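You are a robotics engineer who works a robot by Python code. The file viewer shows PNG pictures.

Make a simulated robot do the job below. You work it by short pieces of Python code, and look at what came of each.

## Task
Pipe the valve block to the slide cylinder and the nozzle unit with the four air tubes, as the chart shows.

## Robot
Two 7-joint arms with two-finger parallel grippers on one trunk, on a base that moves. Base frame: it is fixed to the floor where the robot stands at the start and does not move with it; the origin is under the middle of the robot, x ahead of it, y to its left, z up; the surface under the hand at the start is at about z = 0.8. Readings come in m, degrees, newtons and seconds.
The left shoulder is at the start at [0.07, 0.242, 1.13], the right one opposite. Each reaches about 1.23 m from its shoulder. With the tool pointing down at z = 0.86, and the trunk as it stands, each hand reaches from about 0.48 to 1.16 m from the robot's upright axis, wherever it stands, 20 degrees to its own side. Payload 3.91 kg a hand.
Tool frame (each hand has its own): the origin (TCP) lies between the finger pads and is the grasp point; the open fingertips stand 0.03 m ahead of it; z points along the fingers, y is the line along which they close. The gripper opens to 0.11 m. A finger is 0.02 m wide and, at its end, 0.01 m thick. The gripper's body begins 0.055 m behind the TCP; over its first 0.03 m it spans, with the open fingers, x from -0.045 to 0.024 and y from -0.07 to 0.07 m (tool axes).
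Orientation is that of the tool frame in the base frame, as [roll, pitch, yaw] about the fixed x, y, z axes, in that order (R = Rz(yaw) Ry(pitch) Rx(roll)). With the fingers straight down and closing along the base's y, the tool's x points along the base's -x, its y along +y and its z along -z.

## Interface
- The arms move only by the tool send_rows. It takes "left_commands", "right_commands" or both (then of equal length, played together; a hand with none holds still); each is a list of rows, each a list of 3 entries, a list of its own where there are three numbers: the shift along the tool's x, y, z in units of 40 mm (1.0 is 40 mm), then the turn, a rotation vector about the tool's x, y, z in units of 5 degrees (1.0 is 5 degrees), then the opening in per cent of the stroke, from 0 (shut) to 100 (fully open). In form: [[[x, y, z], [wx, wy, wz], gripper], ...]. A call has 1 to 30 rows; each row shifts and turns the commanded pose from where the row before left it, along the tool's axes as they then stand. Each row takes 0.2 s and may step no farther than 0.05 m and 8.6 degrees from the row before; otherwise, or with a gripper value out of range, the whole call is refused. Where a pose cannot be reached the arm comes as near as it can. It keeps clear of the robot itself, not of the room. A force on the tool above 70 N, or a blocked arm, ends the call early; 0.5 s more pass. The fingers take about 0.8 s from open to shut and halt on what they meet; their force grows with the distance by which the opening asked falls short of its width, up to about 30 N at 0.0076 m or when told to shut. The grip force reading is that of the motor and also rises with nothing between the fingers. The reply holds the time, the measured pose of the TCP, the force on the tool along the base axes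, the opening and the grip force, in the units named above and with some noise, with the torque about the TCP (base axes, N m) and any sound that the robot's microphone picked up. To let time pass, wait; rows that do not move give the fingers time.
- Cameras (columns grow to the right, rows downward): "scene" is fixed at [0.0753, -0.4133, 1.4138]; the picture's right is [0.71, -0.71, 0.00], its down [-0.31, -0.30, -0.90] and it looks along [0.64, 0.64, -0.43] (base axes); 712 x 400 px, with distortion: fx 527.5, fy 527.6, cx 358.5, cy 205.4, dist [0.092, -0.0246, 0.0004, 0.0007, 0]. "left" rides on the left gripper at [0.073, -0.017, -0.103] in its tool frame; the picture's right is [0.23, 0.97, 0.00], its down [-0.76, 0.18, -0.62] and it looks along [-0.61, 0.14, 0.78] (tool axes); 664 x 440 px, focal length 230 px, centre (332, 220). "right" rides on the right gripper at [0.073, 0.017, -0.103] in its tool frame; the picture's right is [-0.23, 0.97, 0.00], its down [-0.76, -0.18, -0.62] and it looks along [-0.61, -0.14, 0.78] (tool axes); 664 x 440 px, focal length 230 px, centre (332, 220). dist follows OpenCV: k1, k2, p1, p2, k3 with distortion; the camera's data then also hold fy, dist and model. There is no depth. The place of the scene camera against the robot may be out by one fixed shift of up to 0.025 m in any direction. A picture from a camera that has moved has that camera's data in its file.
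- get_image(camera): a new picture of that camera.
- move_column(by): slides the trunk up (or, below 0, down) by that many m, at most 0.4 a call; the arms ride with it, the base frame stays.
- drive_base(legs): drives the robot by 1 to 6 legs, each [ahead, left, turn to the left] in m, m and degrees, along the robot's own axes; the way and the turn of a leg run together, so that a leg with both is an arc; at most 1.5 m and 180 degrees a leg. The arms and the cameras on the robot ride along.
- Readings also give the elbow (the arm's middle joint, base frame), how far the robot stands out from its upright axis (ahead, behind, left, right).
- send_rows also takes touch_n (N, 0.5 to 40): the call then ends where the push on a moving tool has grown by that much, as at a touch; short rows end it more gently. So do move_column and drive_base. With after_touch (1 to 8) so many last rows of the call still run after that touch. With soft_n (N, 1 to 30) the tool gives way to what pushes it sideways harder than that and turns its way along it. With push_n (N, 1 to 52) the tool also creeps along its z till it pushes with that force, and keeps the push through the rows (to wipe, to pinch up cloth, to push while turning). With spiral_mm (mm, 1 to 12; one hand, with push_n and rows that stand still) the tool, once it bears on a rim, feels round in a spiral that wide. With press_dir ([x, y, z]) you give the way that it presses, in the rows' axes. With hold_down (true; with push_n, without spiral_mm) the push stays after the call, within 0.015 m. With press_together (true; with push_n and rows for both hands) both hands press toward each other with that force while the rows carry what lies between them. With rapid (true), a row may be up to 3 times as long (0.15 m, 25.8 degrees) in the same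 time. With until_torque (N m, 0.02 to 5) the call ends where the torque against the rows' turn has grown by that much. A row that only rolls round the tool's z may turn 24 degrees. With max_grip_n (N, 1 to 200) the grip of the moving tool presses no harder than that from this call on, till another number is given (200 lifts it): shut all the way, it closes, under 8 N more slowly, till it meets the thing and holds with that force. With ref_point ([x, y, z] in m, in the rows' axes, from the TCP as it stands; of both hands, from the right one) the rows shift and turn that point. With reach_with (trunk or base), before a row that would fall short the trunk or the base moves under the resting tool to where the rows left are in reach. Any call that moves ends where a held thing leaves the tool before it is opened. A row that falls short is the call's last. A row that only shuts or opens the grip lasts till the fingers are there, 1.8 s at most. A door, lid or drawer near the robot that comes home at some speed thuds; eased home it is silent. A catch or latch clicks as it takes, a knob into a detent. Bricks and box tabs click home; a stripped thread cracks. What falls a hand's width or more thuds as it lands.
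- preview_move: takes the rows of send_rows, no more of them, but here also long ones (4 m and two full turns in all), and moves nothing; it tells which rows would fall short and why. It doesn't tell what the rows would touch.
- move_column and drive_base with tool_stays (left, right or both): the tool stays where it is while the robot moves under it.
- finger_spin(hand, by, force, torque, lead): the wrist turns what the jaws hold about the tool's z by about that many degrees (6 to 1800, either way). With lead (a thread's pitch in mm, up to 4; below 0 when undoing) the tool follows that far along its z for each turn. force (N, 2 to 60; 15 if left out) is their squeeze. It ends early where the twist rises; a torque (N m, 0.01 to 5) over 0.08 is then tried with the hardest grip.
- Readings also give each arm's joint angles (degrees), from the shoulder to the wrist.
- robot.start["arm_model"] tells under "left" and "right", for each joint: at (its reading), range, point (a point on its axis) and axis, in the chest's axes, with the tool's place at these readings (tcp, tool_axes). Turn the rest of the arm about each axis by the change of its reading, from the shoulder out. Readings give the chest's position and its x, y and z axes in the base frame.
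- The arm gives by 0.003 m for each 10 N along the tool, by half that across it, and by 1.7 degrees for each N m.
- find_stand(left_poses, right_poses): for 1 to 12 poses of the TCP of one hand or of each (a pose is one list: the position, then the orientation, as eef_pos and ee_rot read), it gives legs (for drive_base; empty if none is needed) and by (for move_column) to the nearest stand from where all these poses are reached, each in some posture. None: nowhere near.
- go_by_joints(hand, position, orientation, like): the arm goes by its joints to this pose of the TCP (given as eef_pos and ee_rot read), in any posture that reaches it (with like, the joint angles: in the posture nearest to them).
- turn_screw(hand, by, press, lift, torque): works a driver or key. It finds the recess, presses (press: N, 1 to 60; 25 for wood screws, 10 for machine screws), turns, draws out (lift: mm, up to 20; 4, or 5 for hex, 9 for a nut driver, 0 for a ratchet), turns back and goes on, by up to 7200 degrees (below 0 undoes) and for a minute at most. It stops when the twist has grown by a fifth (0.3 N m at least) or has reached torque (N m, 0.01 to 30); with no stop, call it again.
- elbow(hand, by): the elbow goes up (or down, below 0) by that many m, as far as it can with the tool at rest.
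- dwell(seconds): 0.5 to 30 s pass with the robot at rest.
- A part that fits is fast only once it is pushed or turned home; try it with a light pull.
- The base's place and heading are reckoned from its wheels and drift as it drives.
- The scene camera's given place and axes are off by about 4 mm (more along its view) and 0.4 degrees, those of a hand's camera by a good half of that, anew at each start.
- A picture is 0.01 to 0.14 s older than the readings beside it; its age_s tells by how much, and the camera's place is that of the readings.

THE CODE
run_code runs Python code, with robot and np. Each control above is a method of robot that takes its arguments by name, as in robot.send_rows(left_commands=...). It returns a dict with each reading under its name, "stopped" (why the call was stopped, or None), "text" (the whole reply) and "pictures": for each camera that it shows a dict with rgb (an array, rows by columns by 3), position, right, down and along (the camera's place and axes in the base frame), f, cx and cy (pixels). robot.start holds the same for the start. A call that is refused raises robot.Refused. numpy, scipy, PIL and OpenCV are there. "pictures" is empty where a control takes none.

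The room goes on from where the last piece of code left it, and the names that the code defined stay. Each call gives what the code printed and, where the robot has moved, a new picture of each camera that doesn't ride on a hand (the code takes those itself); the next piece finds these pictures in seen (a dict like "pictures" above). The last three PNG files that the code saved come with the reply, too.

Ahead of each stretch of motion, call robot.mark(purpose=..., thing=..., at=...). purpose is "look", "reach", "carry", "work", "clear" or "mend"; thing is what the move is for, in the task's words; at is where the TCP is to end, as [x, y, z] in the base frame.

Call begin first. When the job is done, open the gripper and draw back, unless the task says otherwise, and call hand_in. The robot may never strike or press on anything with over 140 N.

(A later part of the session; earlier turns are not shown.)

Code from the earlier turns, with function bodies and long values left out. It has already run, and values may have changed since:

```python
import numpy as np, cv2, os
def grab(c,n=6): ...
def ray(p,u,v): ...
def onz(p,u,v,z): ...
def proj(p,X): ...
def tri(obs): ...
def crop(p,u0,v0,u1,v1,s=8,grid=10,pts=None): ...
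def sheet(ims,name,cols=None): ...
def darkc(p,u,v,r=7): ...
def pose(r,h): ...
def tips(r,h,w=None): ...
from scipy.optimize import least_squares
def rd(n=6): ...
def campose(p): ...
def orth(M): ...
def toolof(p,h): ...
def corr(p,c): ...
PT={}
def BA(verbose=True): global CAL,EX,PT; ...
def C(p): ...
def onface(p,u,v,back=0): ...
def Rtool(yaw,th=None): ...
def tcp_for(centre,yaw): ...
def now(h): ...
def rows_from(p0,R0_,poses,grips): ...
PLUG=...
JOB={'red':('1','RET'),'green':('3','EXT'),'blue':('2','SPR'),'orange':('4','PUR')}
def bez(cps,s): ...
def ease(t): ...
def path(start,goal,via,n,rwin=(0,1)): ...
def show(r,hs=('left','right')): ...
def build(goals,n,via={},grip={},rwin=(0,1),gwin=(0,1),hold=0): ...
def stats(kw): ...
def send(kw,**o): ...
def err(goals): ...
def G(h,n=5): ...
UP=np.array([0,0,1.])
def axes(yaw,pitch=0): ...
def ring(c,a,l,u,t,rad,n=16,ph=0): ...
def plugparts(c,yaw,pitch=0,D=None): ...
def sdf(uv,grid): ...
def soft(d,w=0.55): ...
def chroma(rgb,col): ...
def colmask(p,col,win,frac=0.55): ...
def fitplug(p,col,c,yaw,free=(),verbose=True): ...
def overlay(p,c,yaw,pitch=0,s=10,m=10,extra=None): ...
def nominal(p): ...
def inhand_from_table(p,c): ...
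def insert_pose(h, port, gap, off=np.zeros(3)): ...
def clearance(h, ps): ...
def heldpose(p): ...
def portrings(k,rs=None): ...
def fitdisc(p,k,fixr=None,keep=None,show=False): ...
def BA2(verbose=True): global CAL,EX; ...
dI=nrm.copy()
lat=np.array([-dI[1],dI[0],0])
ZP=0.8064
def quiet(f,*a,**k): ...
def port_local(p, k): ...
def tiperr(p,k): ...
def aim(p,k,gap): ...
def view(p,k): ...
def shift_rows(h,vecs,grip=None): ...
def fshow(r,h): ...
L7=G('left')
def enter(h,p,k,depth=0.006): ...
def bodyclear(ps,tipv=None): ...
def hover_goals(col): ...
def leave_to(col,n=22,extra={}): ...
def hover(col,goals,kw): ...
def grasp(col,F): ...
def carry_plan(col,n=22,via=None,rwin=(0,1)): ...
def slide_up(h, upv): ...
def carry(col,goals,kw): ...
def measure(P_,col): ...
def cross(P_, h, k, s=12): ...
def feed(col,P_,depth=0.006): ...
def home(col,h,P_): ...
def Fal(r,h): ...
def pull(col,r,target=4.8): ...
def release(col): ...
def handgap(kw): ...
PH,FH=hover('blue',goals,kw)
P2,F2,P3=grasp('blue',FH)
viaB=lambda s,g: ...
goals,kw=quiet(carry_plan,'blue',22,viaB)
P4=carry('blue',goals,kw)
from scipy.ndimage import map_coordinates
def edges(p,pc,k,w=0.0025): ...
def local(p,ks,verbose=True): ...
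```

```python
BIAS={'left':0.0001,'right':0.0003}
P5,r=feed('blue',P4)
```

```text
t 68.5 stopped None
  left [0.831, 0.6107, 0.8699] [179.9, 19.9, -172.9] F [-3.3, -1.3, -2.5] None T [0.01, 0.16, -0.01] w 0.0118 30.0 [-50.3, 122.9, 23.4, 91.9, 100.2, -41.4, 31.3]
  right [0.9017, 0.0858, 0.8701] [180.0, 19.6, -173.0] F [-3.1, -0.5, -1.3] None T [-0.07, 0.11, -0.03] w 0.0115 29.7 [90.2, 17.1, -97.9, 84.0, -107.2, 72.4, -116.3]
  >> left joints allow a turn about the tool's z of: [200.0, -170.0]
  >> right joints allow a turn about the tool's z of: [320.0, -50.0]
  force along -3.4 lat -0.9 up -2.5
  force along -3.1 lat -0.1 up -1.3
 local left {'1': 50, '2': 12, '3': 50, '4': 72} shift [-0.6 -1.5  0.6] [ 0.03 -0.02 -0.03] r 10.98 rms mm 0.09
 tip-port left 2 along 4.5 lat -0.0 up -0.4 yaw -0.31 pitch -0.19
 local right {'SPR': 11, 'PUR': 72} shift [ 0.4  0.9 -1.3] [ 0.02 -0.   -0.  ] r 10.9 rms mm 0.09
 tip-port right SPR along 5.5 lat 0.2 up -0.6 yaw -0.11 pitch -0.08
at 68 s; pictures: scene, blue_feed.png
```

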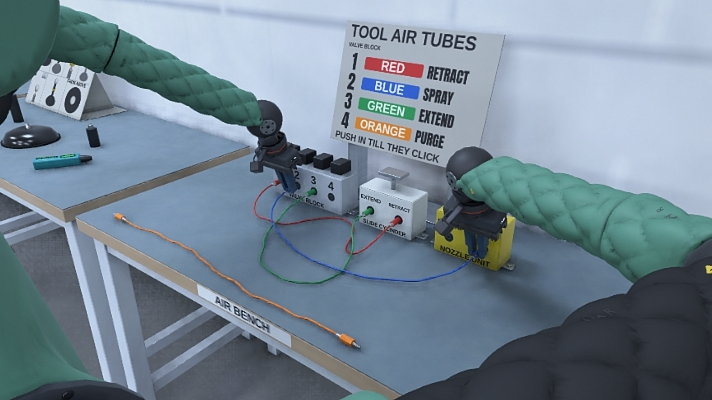

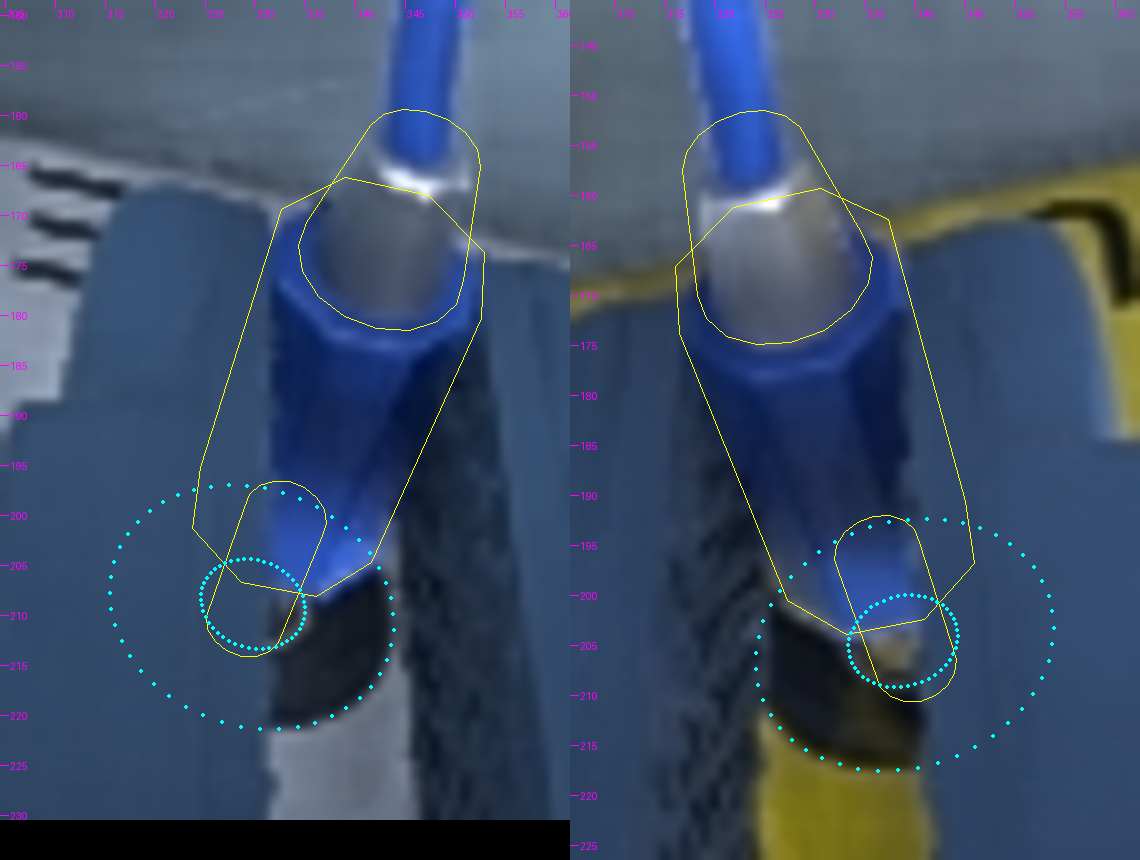

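```python
r=home('blue','left',P5)
if 'snap' in r['text']: r=home('blue','right',P5)
fshow(r,'left')
P6={h:G(h) for h in P5}; measure(P6,'blue')
sheet([view(P6[h],k) for h,k in zip(P6,JOB['blue'])],'blue_home.png')
```

```text
t 70.4 stopped None
  left [0.8427, 0.6113, 0.8689] [-180.0, 19.4, -172.9] F [-12.5, -1.7, -0.5] [-13.19, -1.77, -0.35] T [-0.08, 0.35, 0.0] w 0.0118 30.5 [-52.0, 123.9, 24.6, 89.8, 102.1, -41.9, 29.7]
  >> left joints allow a turn about the tool's z of: [200.0, -170.0]
  >> heard: snap
  force along -13.3 lat -0.1 up -0.3
t 72.4 stopped None
  right [0.9104, 0.0847, 0.8703] [-179.8, 19.0, -172.8] F [-15.1, -4.5, -1.1] [-15.07, -3.8, -0.78] T [-0.1, 0.44, -0.06] w 0.0115 29.8 [90.0, 16.1, -97.7, 81.4, -106.3, 72.7, -118.1]
  >> right joints allow a turn about the tool's z of: [320.0, -50.0]
  >> heard: snap
  force along -15.4 lat -1.9 up -0.8
  force along -12.4 lat 0.0 up -0.2
 local left {'1': 50, '2': 9, '3': 51, '4': 55} shift [ 0.8 -0.7 -0.3] [-0.    0.    0.09] r 11.0 rms mm 0.08
 tip-port left 2 along 15.6 lat 0.1 up -0.4 yaw -0.22 pitch -0.69
 local right {'PUR': 72} shift [ 0.2  0.5 -0.3] [ 0.01 -0.    0.  ] r 10.93 rms mm 0.09
 tip-port right SPR along 14.7 lat -0.0 up -0.2 yaw -0.20 pitch -0.73
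at 72 s; pictures: scene, blue_home.png
```

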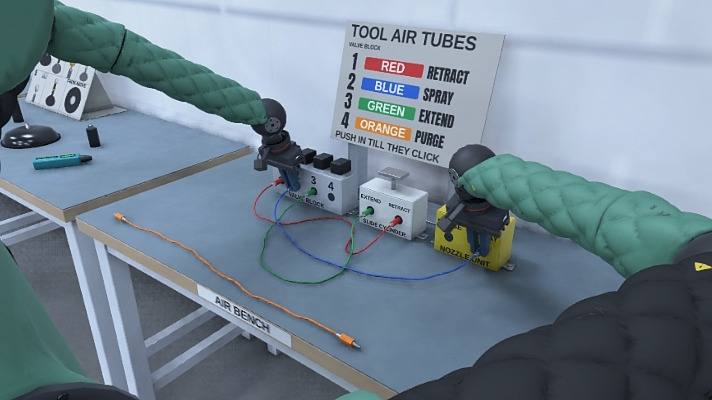

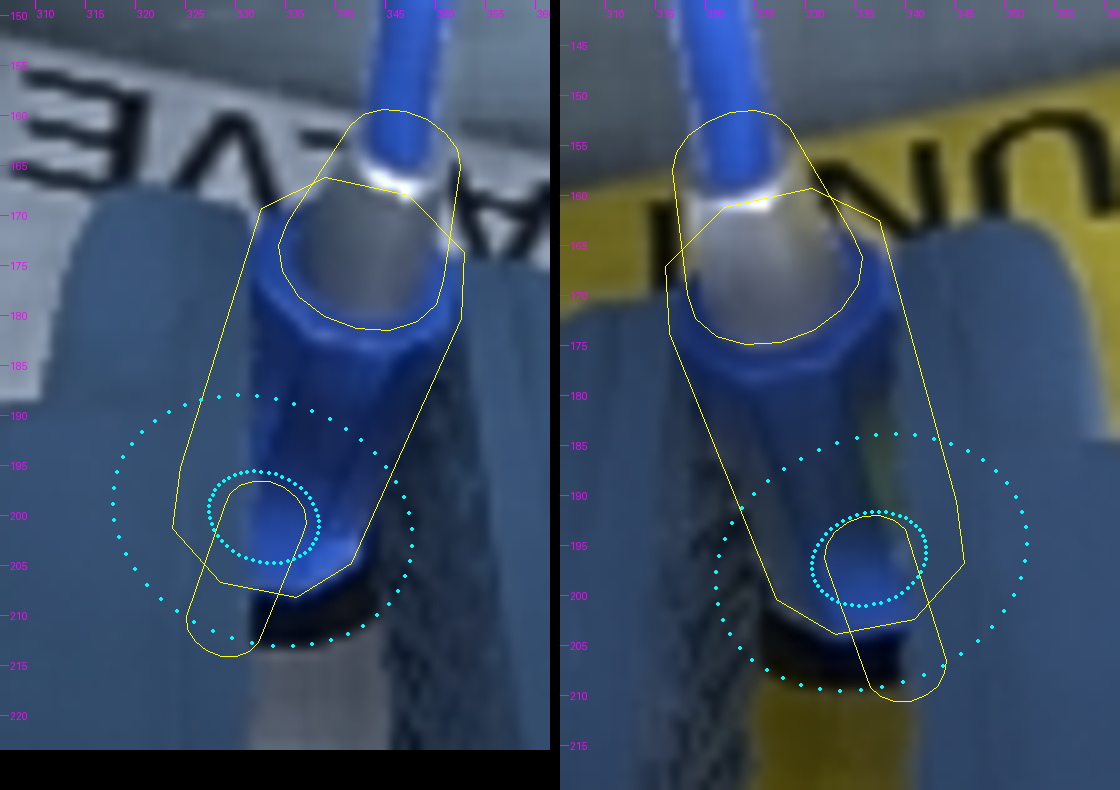

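```python
P7,r=pull('blue',r,5.0)
```

```text
t 73.9 stopped None
  left [0.8422, 0.6113, 0.8684] [180.0, 20.3, -172.8] F [5.7, 1.0, -1.4] [3.46, 0.08, -1.03] T [0.0, 0.0, 0.01] w 0.0118 30.0 [-51.1, 123.5, 24.0, 90.7, 100.6, -41.1, 31.0]
  right [0.911, 0.0871, 0.8695] [-179.9, 20.1, -172.8] F [4.4, 1.8, -0.7] [4.23, 1.91, -0.47] T [0.02, -0.06, 0.01] w 0.0115 29.4 [90.2, 16.7, -97.8, 82.9, -107.4, 72.1, -116.9]
  >> left joints allow a turn about the tool's z of: [200.0, -170.0]
  >> right joints allow a turn about the tool's z of: [320.0, -50.0]
  force along 3.4 lat -0.4 up -1.0
  force along 4.4 lat 1.4 up -0.5
 local left {'1': 50, '2': 9, '3': 51, '4': 72} shift [-0.7 -0.9 -1.1] [ 0.02  0.03 -0.03] r 11.0 rms mm 0.09
 tip-port left 2 along 15.6 lat 0.1 up -0.3 yaw -0.38 pitch 0.23
 local right {'PUR': 72} shift [-0.6  0.5 -1.6] [ 0.02 -0.01 -0.  ] r 10.95 rms mm 0.1
 tip-port right SPR along 14.5 lat -0.1 up 0.0 yaw -0.05 pitch 0.37
at 74 s; pictures: scene, blue_pull.png
```

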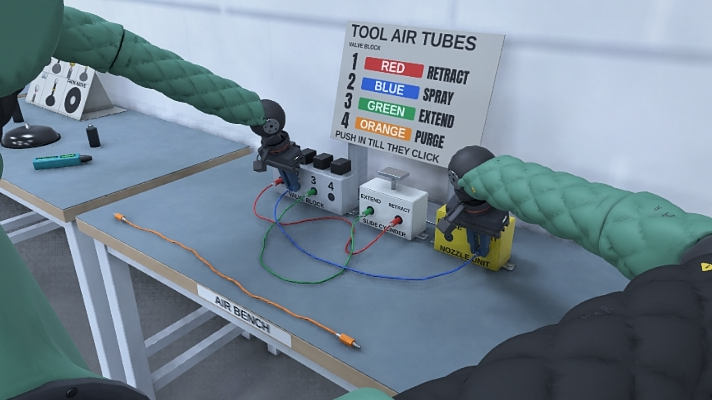

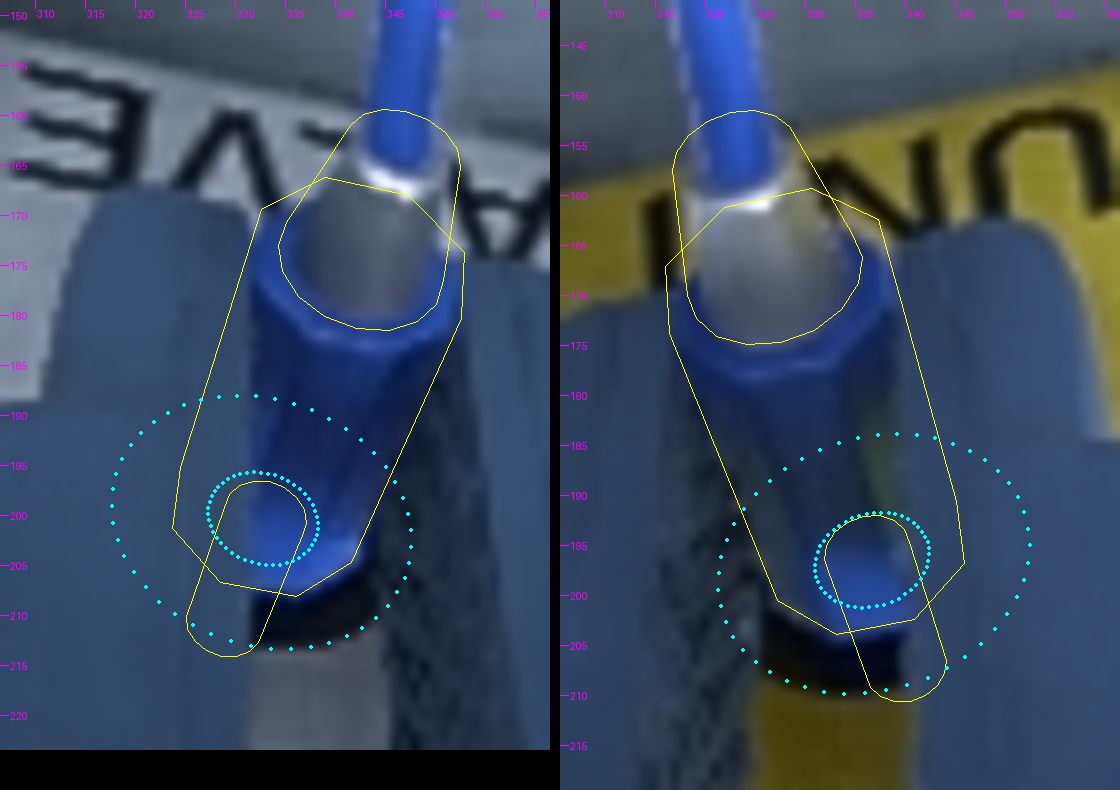

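```python
Q=release('blue')
Sn=G('scene',8); Sc=C(Sn)
oR=fitplug(Sn,'orange',np.array([.5654,.1156,ZP]),-84); oL=fitplug(Sn,'orange',np.r_[PT['p_oL'][:2],ZP],96.5)
PLUG['orange']=((PT['p_oL'],96.7),(oR[0],-83.5))
goals,kw=leave_to('orange',22); print(handgap(kw))
```

```text
t 75.7 stopped None
  left [0.8437, 0.6107, 0.8685] [180.0, 20.2, -172.8] F [0.8, 0.5, 0.4] [-0.04, 0.75, 0.37] T [-0.02, 0.02, -0.01] w 0.0326 0.0 [-51.5, 123.7, 24.2, 90.5, 100.9, -41.1, 30.9]
  right [0.9109, 0.0862, 0.8694] [-179.7, 19.9, -172.7] F [0.2, 0.0, 0.1] [0.17, 0.22, -0.49] T [0.01, 0.01, 0.0] w 0.0329 0.0 [90.1, 16.6, -97.9, 82.6, -107.2, 72.1, -117.3]
  >> left joints allow a turn about the tool's z of: [200.0, -170.0]
  >> right joints allow a turn about the tool's z of: [320.0, -50.0]
orange [564.57 116.85 -79.32] cost 7.6
orange [493.52 832.56 122.84] cost 15.6
left_commands 22 max step 28.9 mm 6.0 deg
right_commands 22 max step 24.7 mm 6.1 deg
every row is in reach
left [3, 10, 24, 36, 52, 70, 90, 110, 130, 151, 171, 191, 210, 229, 256, 999, 999, 999, 999, 999, 999, 999]
right [4, 10, 22, 32, 45, 61, 80, 100, 121, 143, 166, 189, 211, 234, 255, 275, 293, 281, 288, 288, 292, 293]
[390, 390, 389, 387, 386, 386, 390, 393, 383, 376, 370, 367, 366, 368, 372, 379, 388, 398, 408, 417, 424, 428]
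at 76 s; pictures: scene, blue_rel.png
```

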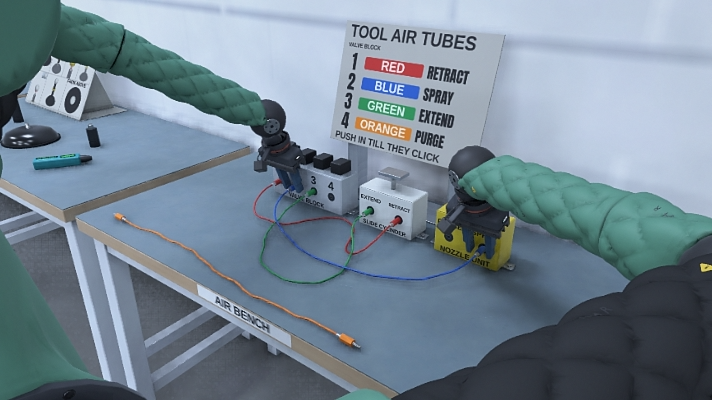

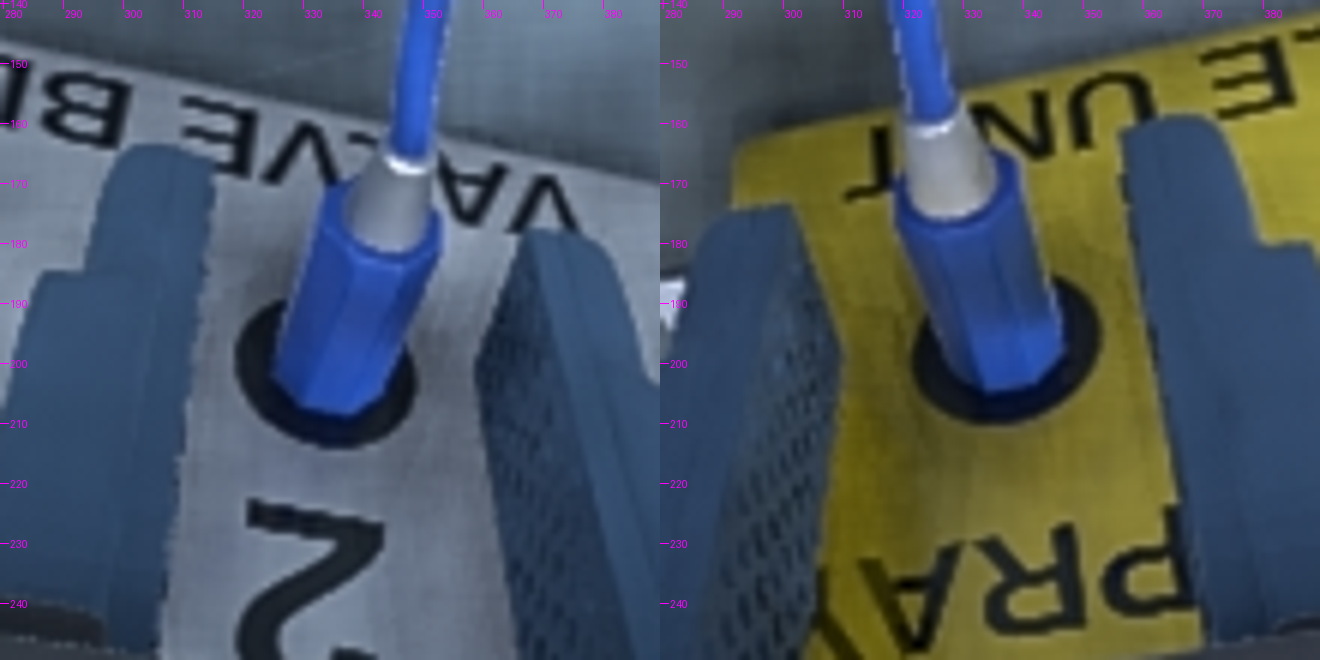

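```python
PH,FH=hover('orange',goals,kw)
```

```text
t 80.6 stopped None
  left [0.4893, 0.8241, 0.8736] [-179.8, 20.2, -83.1] F [-1.2, 0.0, -0.4] None T [-0.01, -0.02, 0.0] w 0.0326 0.0 [5.7, 116.1, -38.0, 109.2, 84.8, -59.0, 113.1]
  right [0.5612, 0.1298, 0.8723] [-179.8, 20.2, 96.5] F [-0.7, 0.2, -0.5] None T [-0.02, 0.01, -0.01] w 0.0329 0.1 [94.4, 9.5, -102.1, 111.6, -88.7, 97.8, 5.2]
  >> left joints allow a turn about the tool's z of: [280.0, -60.0]
  >> right joints allow a turn about the tool's z of: [170.0, -170.0]
 err left [-4.4 -1.6  2.2] [ 0.09 -0.34  0.01]
 err right [-2.9  0.6  0.5] [-0.15  0.16  0.05]
orange [492.42 833.85  95.64] cost 9.6
orange [564.38 114.79 -84.13] cost 9.6
at 81 s; pictures: scene, orange_hov.png, orange_hovw.png
```

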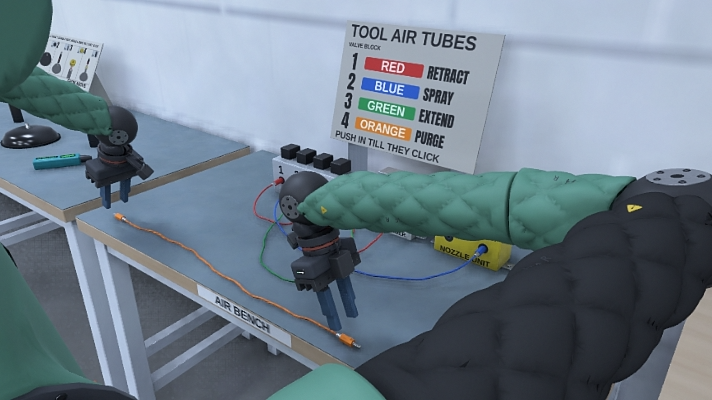

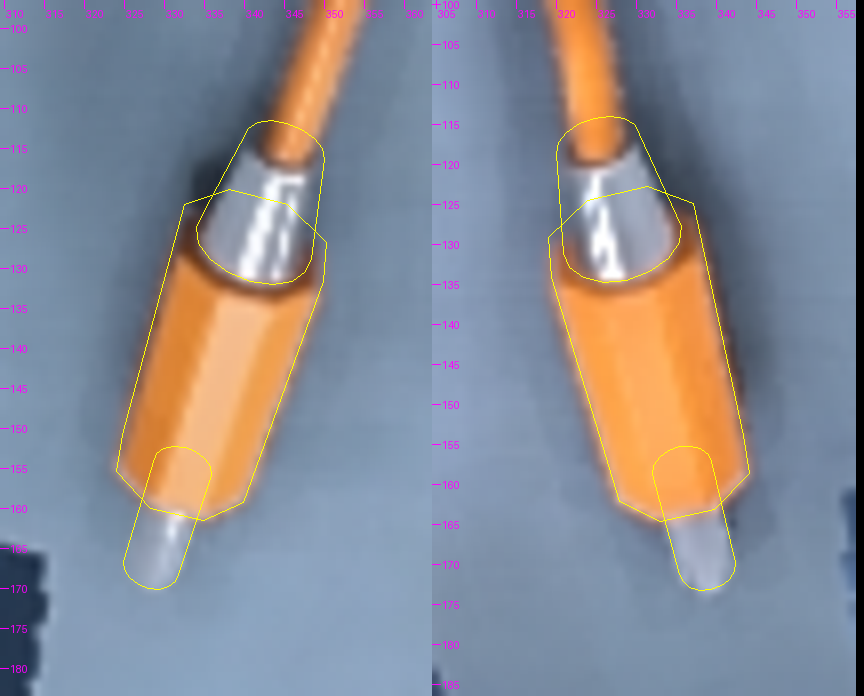

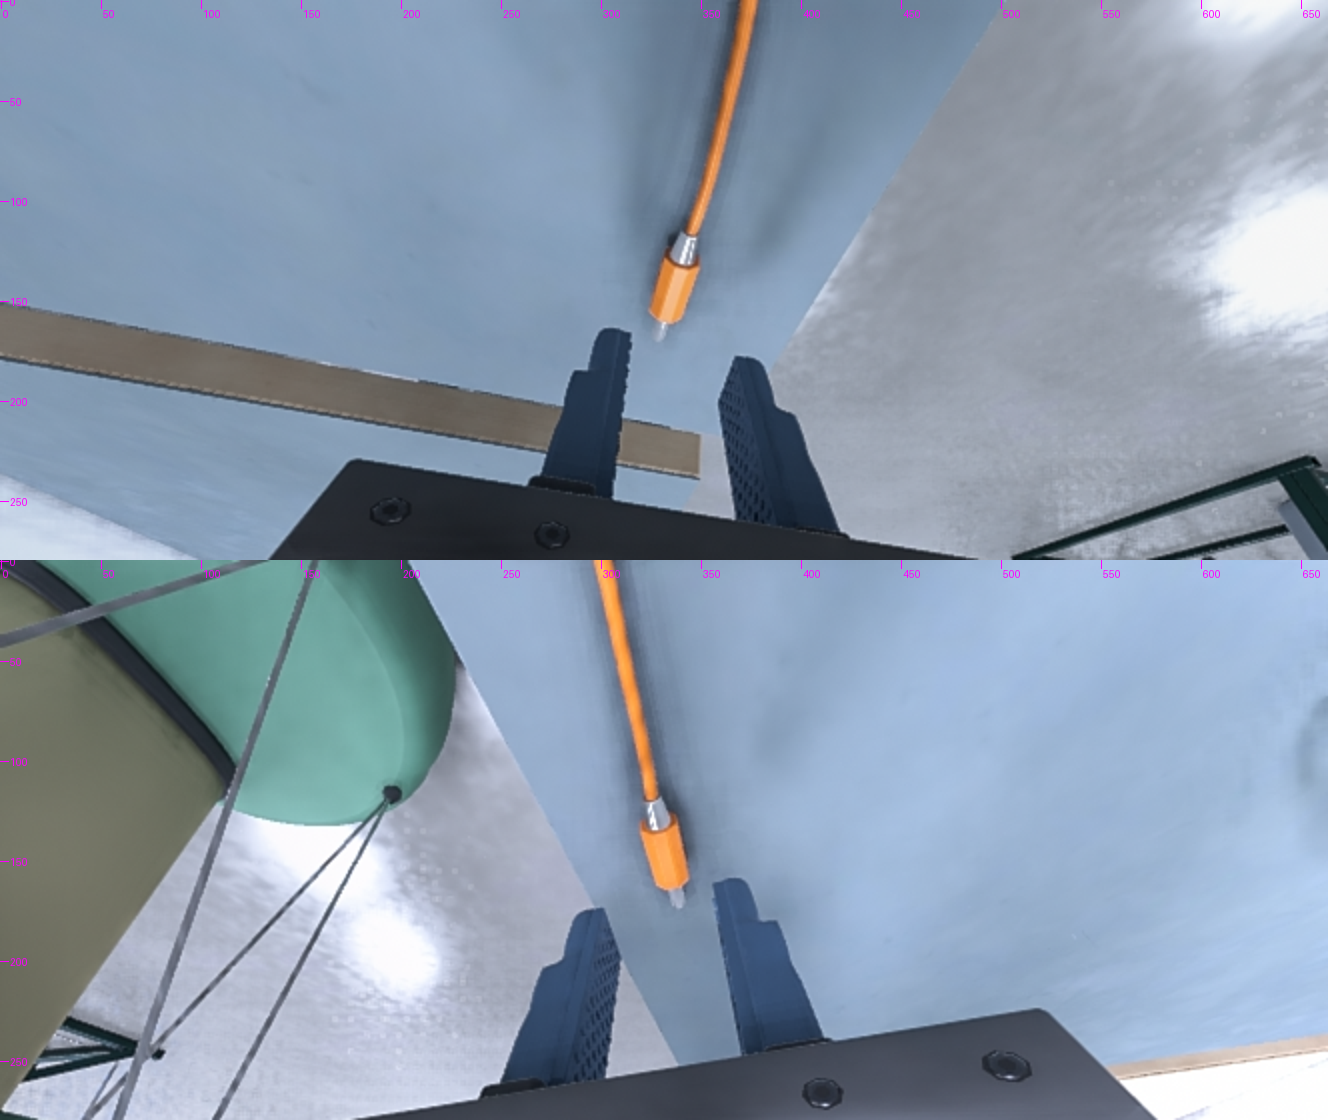

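```python
P2,F2,P3=grasp('orange',FH)
viaO=lambda s,g:{'left':[s['left'][0]+UP*0.16+dI*0.03,g['left'][0]-dI*0.17+UP*0.15+lat*0.03,g['left'][0]-dI*0.07+UP*0.03],'right':[s['right'][0]+UP*0.16+dI*0.02,g['right'][0]-dI*0.16+UP*0.15,g['right'][0]-dI*0.07+UP*0.03]}
if P3: 
    goals,kw=carry_plan('orange',24,viaO); print(handgap(kw))
    for h in P3: print(toolof(P2[h],h)[0],toolof(P3[h],h)[0])
```

```text
t 82.2 stopped None
  left [0.4942, 0.8239, 0.8311] [-180.0, 20.0, -84.1] F [0.2, -0.1, -0.5] None T [-0.02, 0.0, 0.0] w 0.0326 0.1 [2.7, 112.3, -37.1, 108.0, 80.9, -58.2, 114.6]
  right [0.5648, 0.1277, 0.8314] [179.8, 19.9, 96.0] F [-0.3, 0.1, 2.3] None T [0.07, 0.08, -0.02] w 0.0329 0.4 [91.9, 9.5, -104.5, 110.7, -92.2, 95.7, 5.4]
  >> left joints allow a turn about the tool's z of: [280.0, -60.0]
  >> right joints allow a turn about the tool's z of: [170.0, -170.0]
 err left [ 0.  -0.5 -0.5] [-0.12 -0.12  0.22]
 err right [ 0.9 -0.5  0.1] [ 0.16 -0.2   0.19]
orange [492.53 832.55  95.77] cost 9.6
orange [564.46 115.11 -84.23] cost 12.8
 in tool left [-1.5  0.  27.5]
 in tool right [-1.2 -0.9 28. ]
t 82.9 stopped None
  left [0.4945, 0.824, 0.8311] [179.9, 20.0, -84.1] F [-0.2, 1.0, 1.8] [-0.18, -0.04, 0.44] T [0.02, -0.01, -0.04] w 0.0116 29.9 [2.7, 112.3, -37.0, 107.9, 81.1, -58.3, 114.4]
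  right [0.5643, 0.1272, 0.8313] [179.9, 19.9, 96.0] F [-0.4, -0.5, 1.3] [-0.98, 0.36, 1.86] T [0.01, 0.02, -0.03] w 0.0119 30.1 [91.8, 9.5, -104.5, 110.7, -92.1, 95.7, 5.3]
  >> left joints allow a turn about the tool's z of: [280.0, -60.0]
  >> right joints allow a turn about the tool's z of: [170.0, -170.0]
{'left': (array([-0.0013,  0.    ,  0.0274]), array([-0.9408,  0.    ,  0.339 ])), 'right': (array([-0.0007,  0.    ,  0.0277]), array([-0.9403,  0.    ,  0.3403]))}
left_commands 24 max step 32.8 mm 4.8 deg
right_commands 24 max step 23.8 mm 4.9 deg
every row is in reach
left [999, 999, 999, 999, 266, 999, 999, 261, 248, 235, 221, 206, 190, 173, 154, 134, 114, 94, 75, 58, 42, 28, 17, 10]
   z [np.float64(0.84), np.float64(0.852), np.float64(0.866), np.float64(0.883), np.float64(0.9), np.float64(0.916), np.float64(0.93), np.float64(0.942), np.float64(0.951), np.float64(0.958), np.float64(0.962), np.float64(0.964), np.float64(0.963), np.float64(0.959), np.float64(0.953), np.float64(0.944), np.float64(0.934), np.float64(0.922), np.float64(0.909), np.float64(0.898), np.float64(0.887), np.float64(0.879), np.float64(0.873), np.float64(0.869)]
right [292, 290, 287, 282, 276, 287, 299, 285, 267, 246, 223, 200, 177, 155, 132, 112, 92, 75, 59, 46, 33, 23, 15, 10]
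   z [np.float64(0.838), np.float64(0.847), np.float64(0.858), np.float64(0.872), np.float64(0.887), np.float64(0.903), np.float64(0.92), np.float64(0.936), np.float64(0.949), np.float64(0.959), np.float64(0.964), np.float64(0.964), np.float64(0.959), np.float64(0.952), np.float64(0.943), np.float64(0.932), np.float64(0.921), np.float64(0.91), np.float64(0.899), np.float64(0.89), np.float64(0.883), np.float64(0.877), np.float64(0.872), np.float64(0.87)]
[0.7, 0.698, 0.694, 0.686, 0.673, 0.656, 0.635, 0.611, 0.585, 0.557, 0.528, 0.5, 0.472, 0.445, 0.42, 0.397, 0.377, 0.362, 0.35, 0.341, 0.336, 0.334, 0.333, 0.333]
[425, 421, 414, 404, 390, 372, 353, 331, 309, 288, 268, 250, 235, 222, 212, 206, 203, 198, 190, 186, 185, 187, 190, 193]
[0.4936 0.8219 0.8317] [0.494  0.8221 0.8318]
[0.5641 0.1258 0.8323] [0.5635 0.1252 0.8322]
at 83 s; pictures: scene, orange_held.png
```

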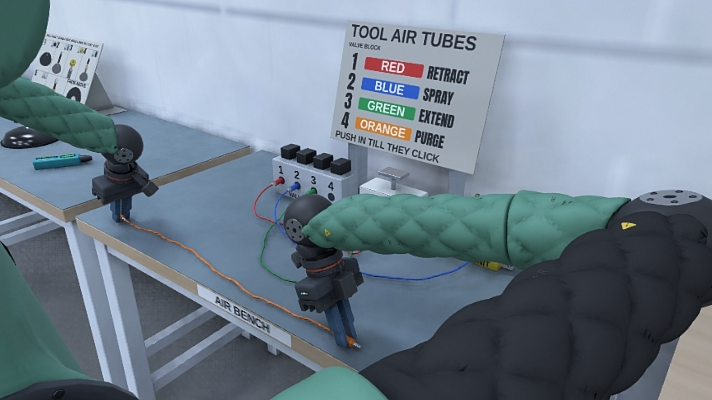

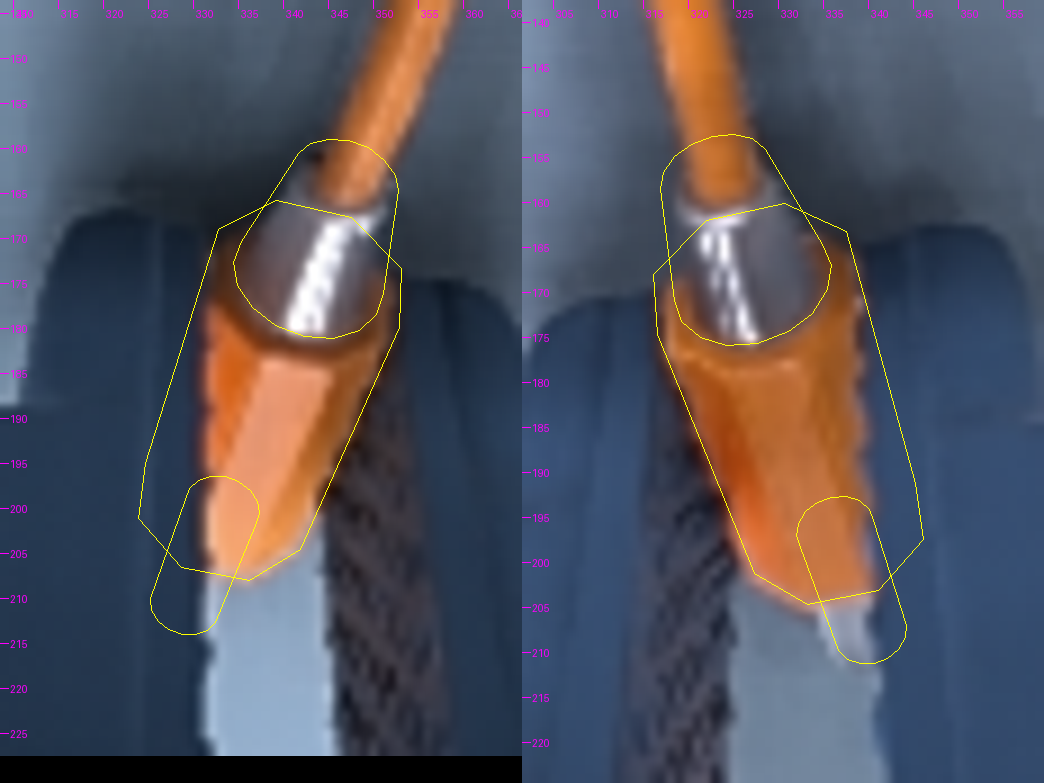

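```python
slide_up('left',-0.0255); slide_up('right',-0.0253)
goals,kw=quiet(carry_plan,'orange',24,viaO)
P4=carry('orange',goals,kw)
VIS={'left':['1','2','3','4','EXT'],'right':['SPR','PUR','RET','EXT']}
measure(P4,'orange')
sheet([view(P4[h],k) for h,k in zip(P4,JOB['orange'])],'o1.png')
```

```text
left up was -25.4 -> [-1.4  0.  27.6]
right up was -25.8 -> [-0.4  0.  27. ]
t 88.2 stopped None
  left [0.8334, 0.4918, 0.8655] [179.7, 19.5, -172.8] F [-0.1, -0.5, 0.3] None T [-0.01, 0.03, 0.04] w 0.0116 30.3 [-51.9, 129.3, 26.0, 99.1, 93.5, -41.5, 47.7]
  right [0.8786, 0.1624, 0.869] [179.8, 20.2, -173.2] F [-0.7, 1.1, -0.1] None T [0.01, 0.01, 0.02] w 0.0118 30.3 [93.1, 10.2, -102.1, 82.2, -105.1, 70.4, -110.3]
  >> left joints allow a turn about the tool's z of: [210.0, -130.0]
  >> right joints allow a turn about the tool's z of: [310.0, -60.0]
 err left [-0.   1.7 -2.9] [ 0.11  0.45 -0.05]
 err right [ 1.8 -1.2 -0.1] [ 0.23 -0.31 -0.5 ]
 local left {'1': 51, '2': 47, '3': 25, '4': 26, 'EXT': 50} shift [-0.  -1.9 -0.4] [ 0.03 -0.02 -0.01] r 10.96 rms mm 0.09
 tip-port left 4 along -10.3 lat -0.1 up -3.7 yaw -0.05 pitch -0.43
 local right {'SPR': 50, 'PUR': 28, 'RET': 51, 'EXT': 27} shift [ 0.2  0.9 -0.8] [ 0.02  0.08 -0.03] r 10.92 rms mm 0.15
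 tip-port right PUR along -8.0 lat -0.5 up -0.6 yaw -0.50 pitch 0.33
at 88 s; pictures: scene, orange_pre.png, o1.png
```

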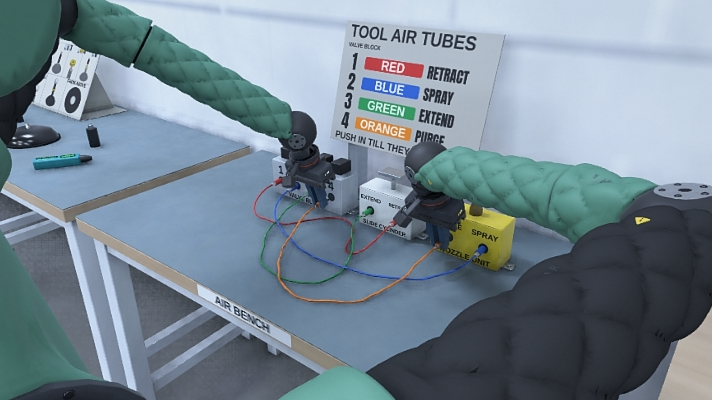

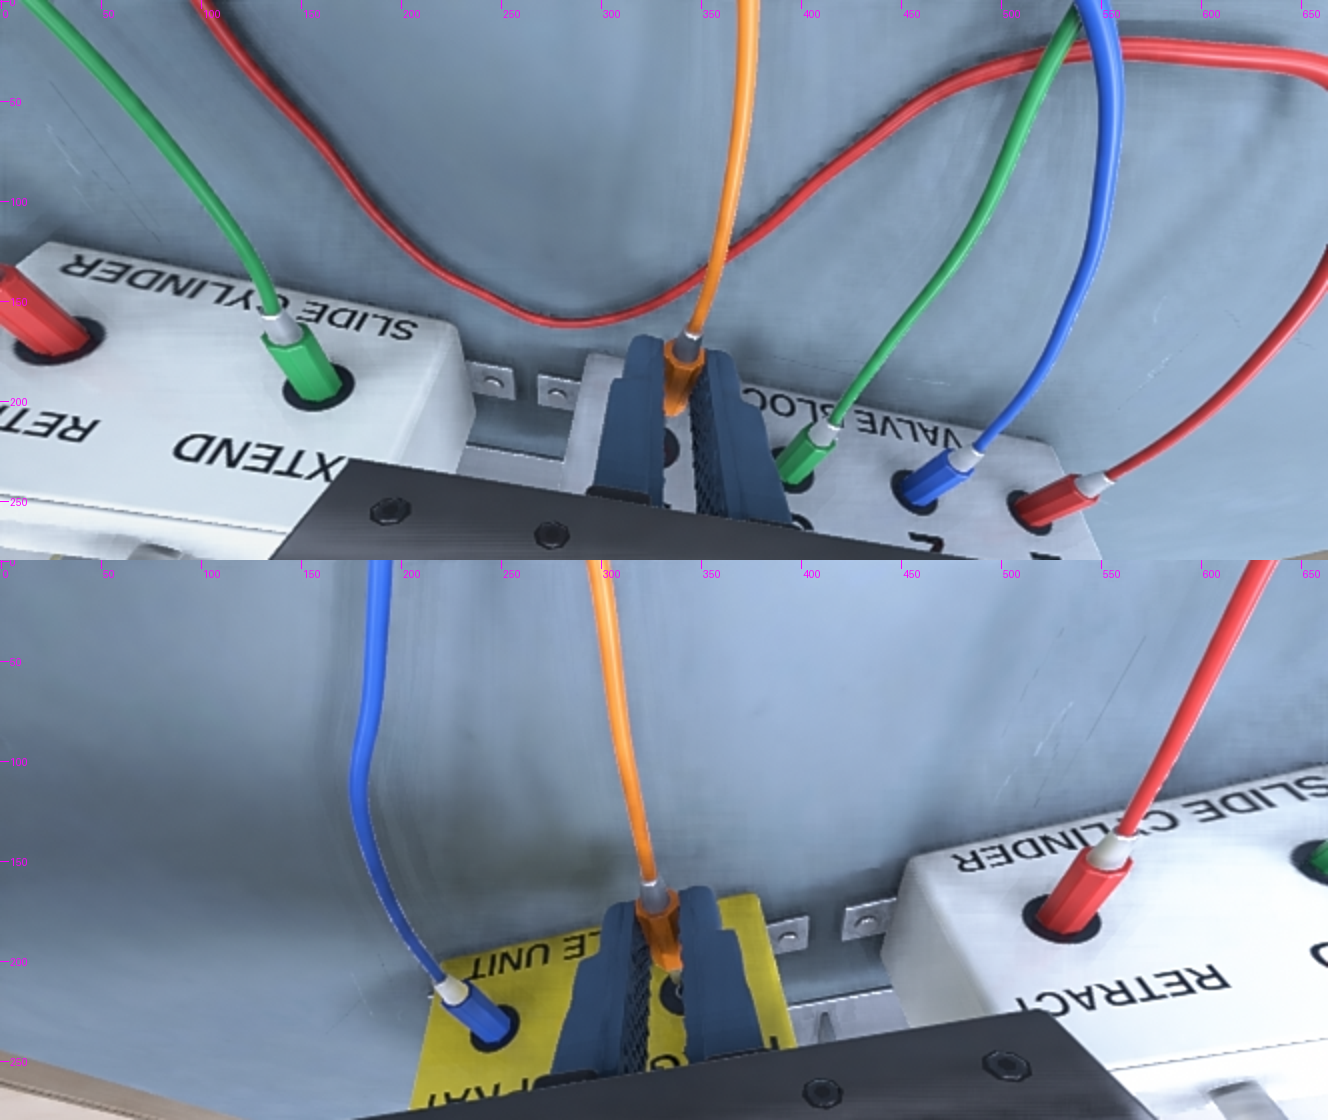

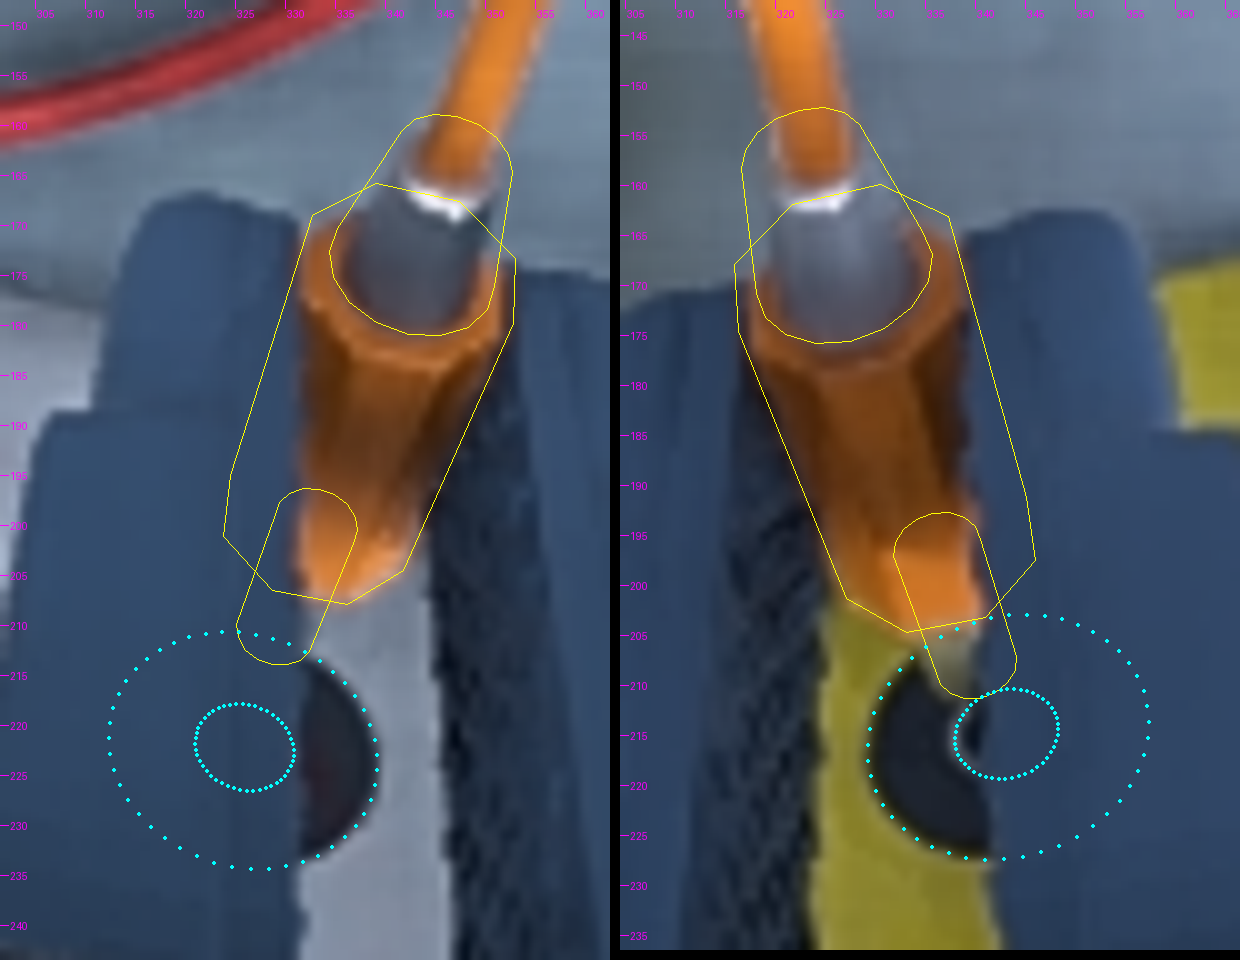

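```python
goals={h:aim(P4[h],k,0.0038) for h,k in zip(('left','right'),JOB['orange'])}
goals={h:(p+lat*BIAS[h],R) for h,(p,R) in goals.items()}
kw=build(goals,3)
robot.mark(purpose='carry',thing='orange tube to port 4 and PURGE',at=list(map(float,goals['left'][0])))
r=send(kw)
P4={h:G(h) for h in goals}; measure(P4,'orange')
ds=[quiet(tiperr,P4[h],k) for h,k in zip(P4,JOB['orange'])]
if all(np.linalg.norm(d-(d@dI)*dI)<0.0015 and d@dI<-0.002 for d in ds): P5,r=feed('orange',P4)
else: print('not fed')
```

```text
t 89.4 stopped None
  left [0.8378, 0.4934, 0.8689] [179.9, 20.2, -172.6] F [-0.2, -0.1, 0.1] None T [0.03, -0.01, -0.03] w 0.0116 30.2 [-52.1, 129.4, 26.4, 98.4, 93.7, -41.1, 47.3]
  right [0.8811, 0.1633, 0.8699] [-179.8, 19.7, -172.6] F [-0.1, -0.2, 0.0] None T [0.01, -0.01, -0.02] w 0.0118 30.2 [93.0, 9.8, -102.0, 81.1, -104.4, 70.7, -111.7]
  >> left joints allow a turn about the tool's z of: [210.0, -130.0]
  >> right joints allow a turn about the tool's z of: [310.0, -60.0]
 local left {'1': 52, '2': 48, '3': 34, '4': 22, 'EXT': 50} shift [-0.1  0.1 -0. ] [0.01 0.05 0.02] r 10.95 rms mm 0.1
 tip-port left 4 along -3.6 lat 0.6 up -0.0 yaw -0.07 pitch 0.26
 local right {'SPR': 51, 'PUR': 19, 'RET': 51, 'EXT': 23} shift [ 0.4  0.7 -0.4] [ 0.01  0.02 -0.02] r 10.92 rms mm 0.09
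 tip-port right PUR along -3.7 lat 0.2 up -0.3 yaw 0.06 pitch -0.20
t 90.9 stopped None
  left [0.848, 0.4937, 0.8701] [179.8, 20.0, -172.7] F [-5.5, -1.5, 2.2] None T [-0.01, 0.01, 0.0] w 0.0116 30.6 [-53.1, 130.0, 27.0, 96.9, 94.8, -41.2, 46.2]
  right [0.8898, 0.1638, 0.8692] [-179.8, 19.7, -172.6] F [-5.2, -0.3, 0.6] None T [-0.02, 0.07, -0.04] w 0.0118 30.2 [92.8, 9.2, -101.9, 79.3, -103.9, 70.6, -113.0]
  >> left joints allow a turn about the tool's z of: [210.0, -140.0]
  >> right joints allow a turn about the tool's z of: [310.0, -50.0]
  force along -5.6 lat -0.8 up 2.2
  force along -5.2 lat 0.4 up 0.6
 local left {'1': 52, '2': 46, '3': 51, '4': 12, 'EXT': 51} shift [-0.2 -0.6  0.4] [ 0.02 -0.02  0.02] r 10.97 rms mm 0.09
 tip-port left 4 along 4.5 lat -0.0 up 0.4 yaw -0.04 pitch 0.04
 local right {'SPR': 51, 'PUR': 10, 'RET': 51} shift [ 1.5  0.3 -0.4] [-0.01  0.   -0.08] r 10.95 rms mm 0.08
 tip-port right PUR along 4.5 lat 0.4 up 0.1 yaw -0.07 pitch -0.38
at 91 s; pictures: scene, orange_feed.png
```

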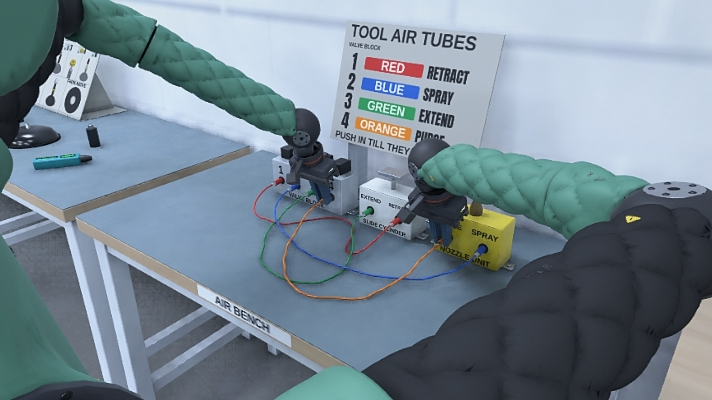

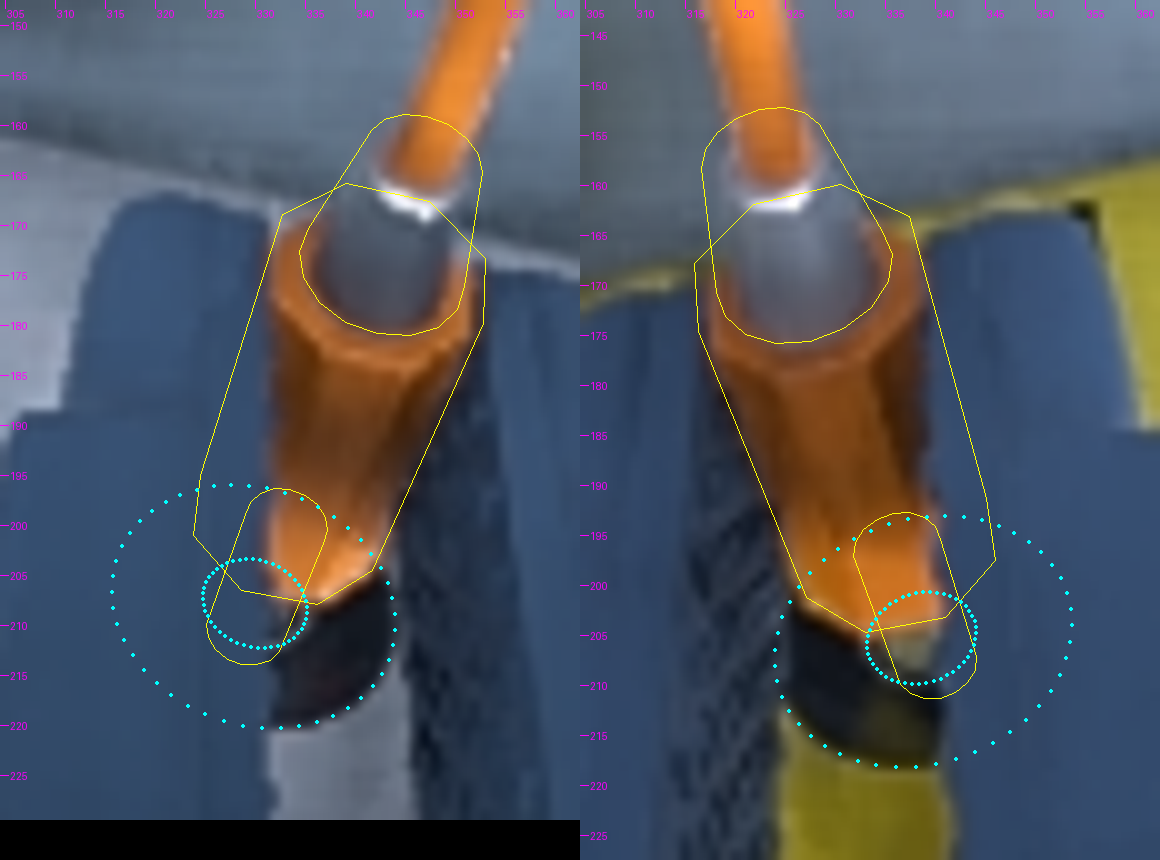

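```python
r=home('orange','left',P5)
if 'snap' in r['text']: r=home('orange','right',P5)
fshow(r,'left')
P6={h:G(h) for h in P5}; measure(P6,'orange')
sheet([view(P6[h],k) for h,k in zip(P6,JOB['orange'])],'orange_home.png')
```

```text
t 92.8 stopped None
  left [0.8578, 0.4956, 0.8701] [180.0, 19.6, -172.7] F [-15.4, -3.0, 5.0] [-14.2, -2.29, 4.31] T [0.01, 0.16, 0.02] w 0.0116 30.3 [-54.3, 130.6, 28.0, 95.0, 96.6, -41.6, 44.4]
  >> left joints allow a turn about the tool's z of: [210.0, -140.0]
  >> heard: snap
  force along -14.4 lat -0.5 up 4.3
t 94.8 stopped None
  right [0.9003, 0.1668, 0.8701] [-179.6, 19.2, -172.6] F [-14.2, -6.5, 1.6] [-13.85, -5.55, 1.18] T [-0.16, 0.25, -0.06] w 0.0118 30.0 [92.5, 8.3, -101.7, 76.7, -103.1, 70.7, -114.8]
  >> right joints allow a turn about the tool's z of: [320.0, -50.0]
  >> heard: snap
  force along -14.4 lat -3.7 up 1.2
  force along -14.2 lat 0.3 up 4.2
 local left {'1': 52, '2': 48, '3': 52, '4': 10, 'EXT': 51} shift [ 0.6  0.2 -0.2] [0.01 0.06 0.06] r 10.97 rms mm 0.08
 tip-port left 4 along 15.0 lat 0.1 up 0.3 yaw -0.10 pitch -0.35
 local right {'SPR': 51, 'RET': 50} shift [-0.4  1.5 -2.5] [0.03 0.01 0.03] r 10.92 rms mm 0.08
 tip-port right PUR along 14.7 lat 0.4 up 0.1 yaw -0.10 pitch -0.72
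at 95 s; pictures: scene, orange_home.png
```

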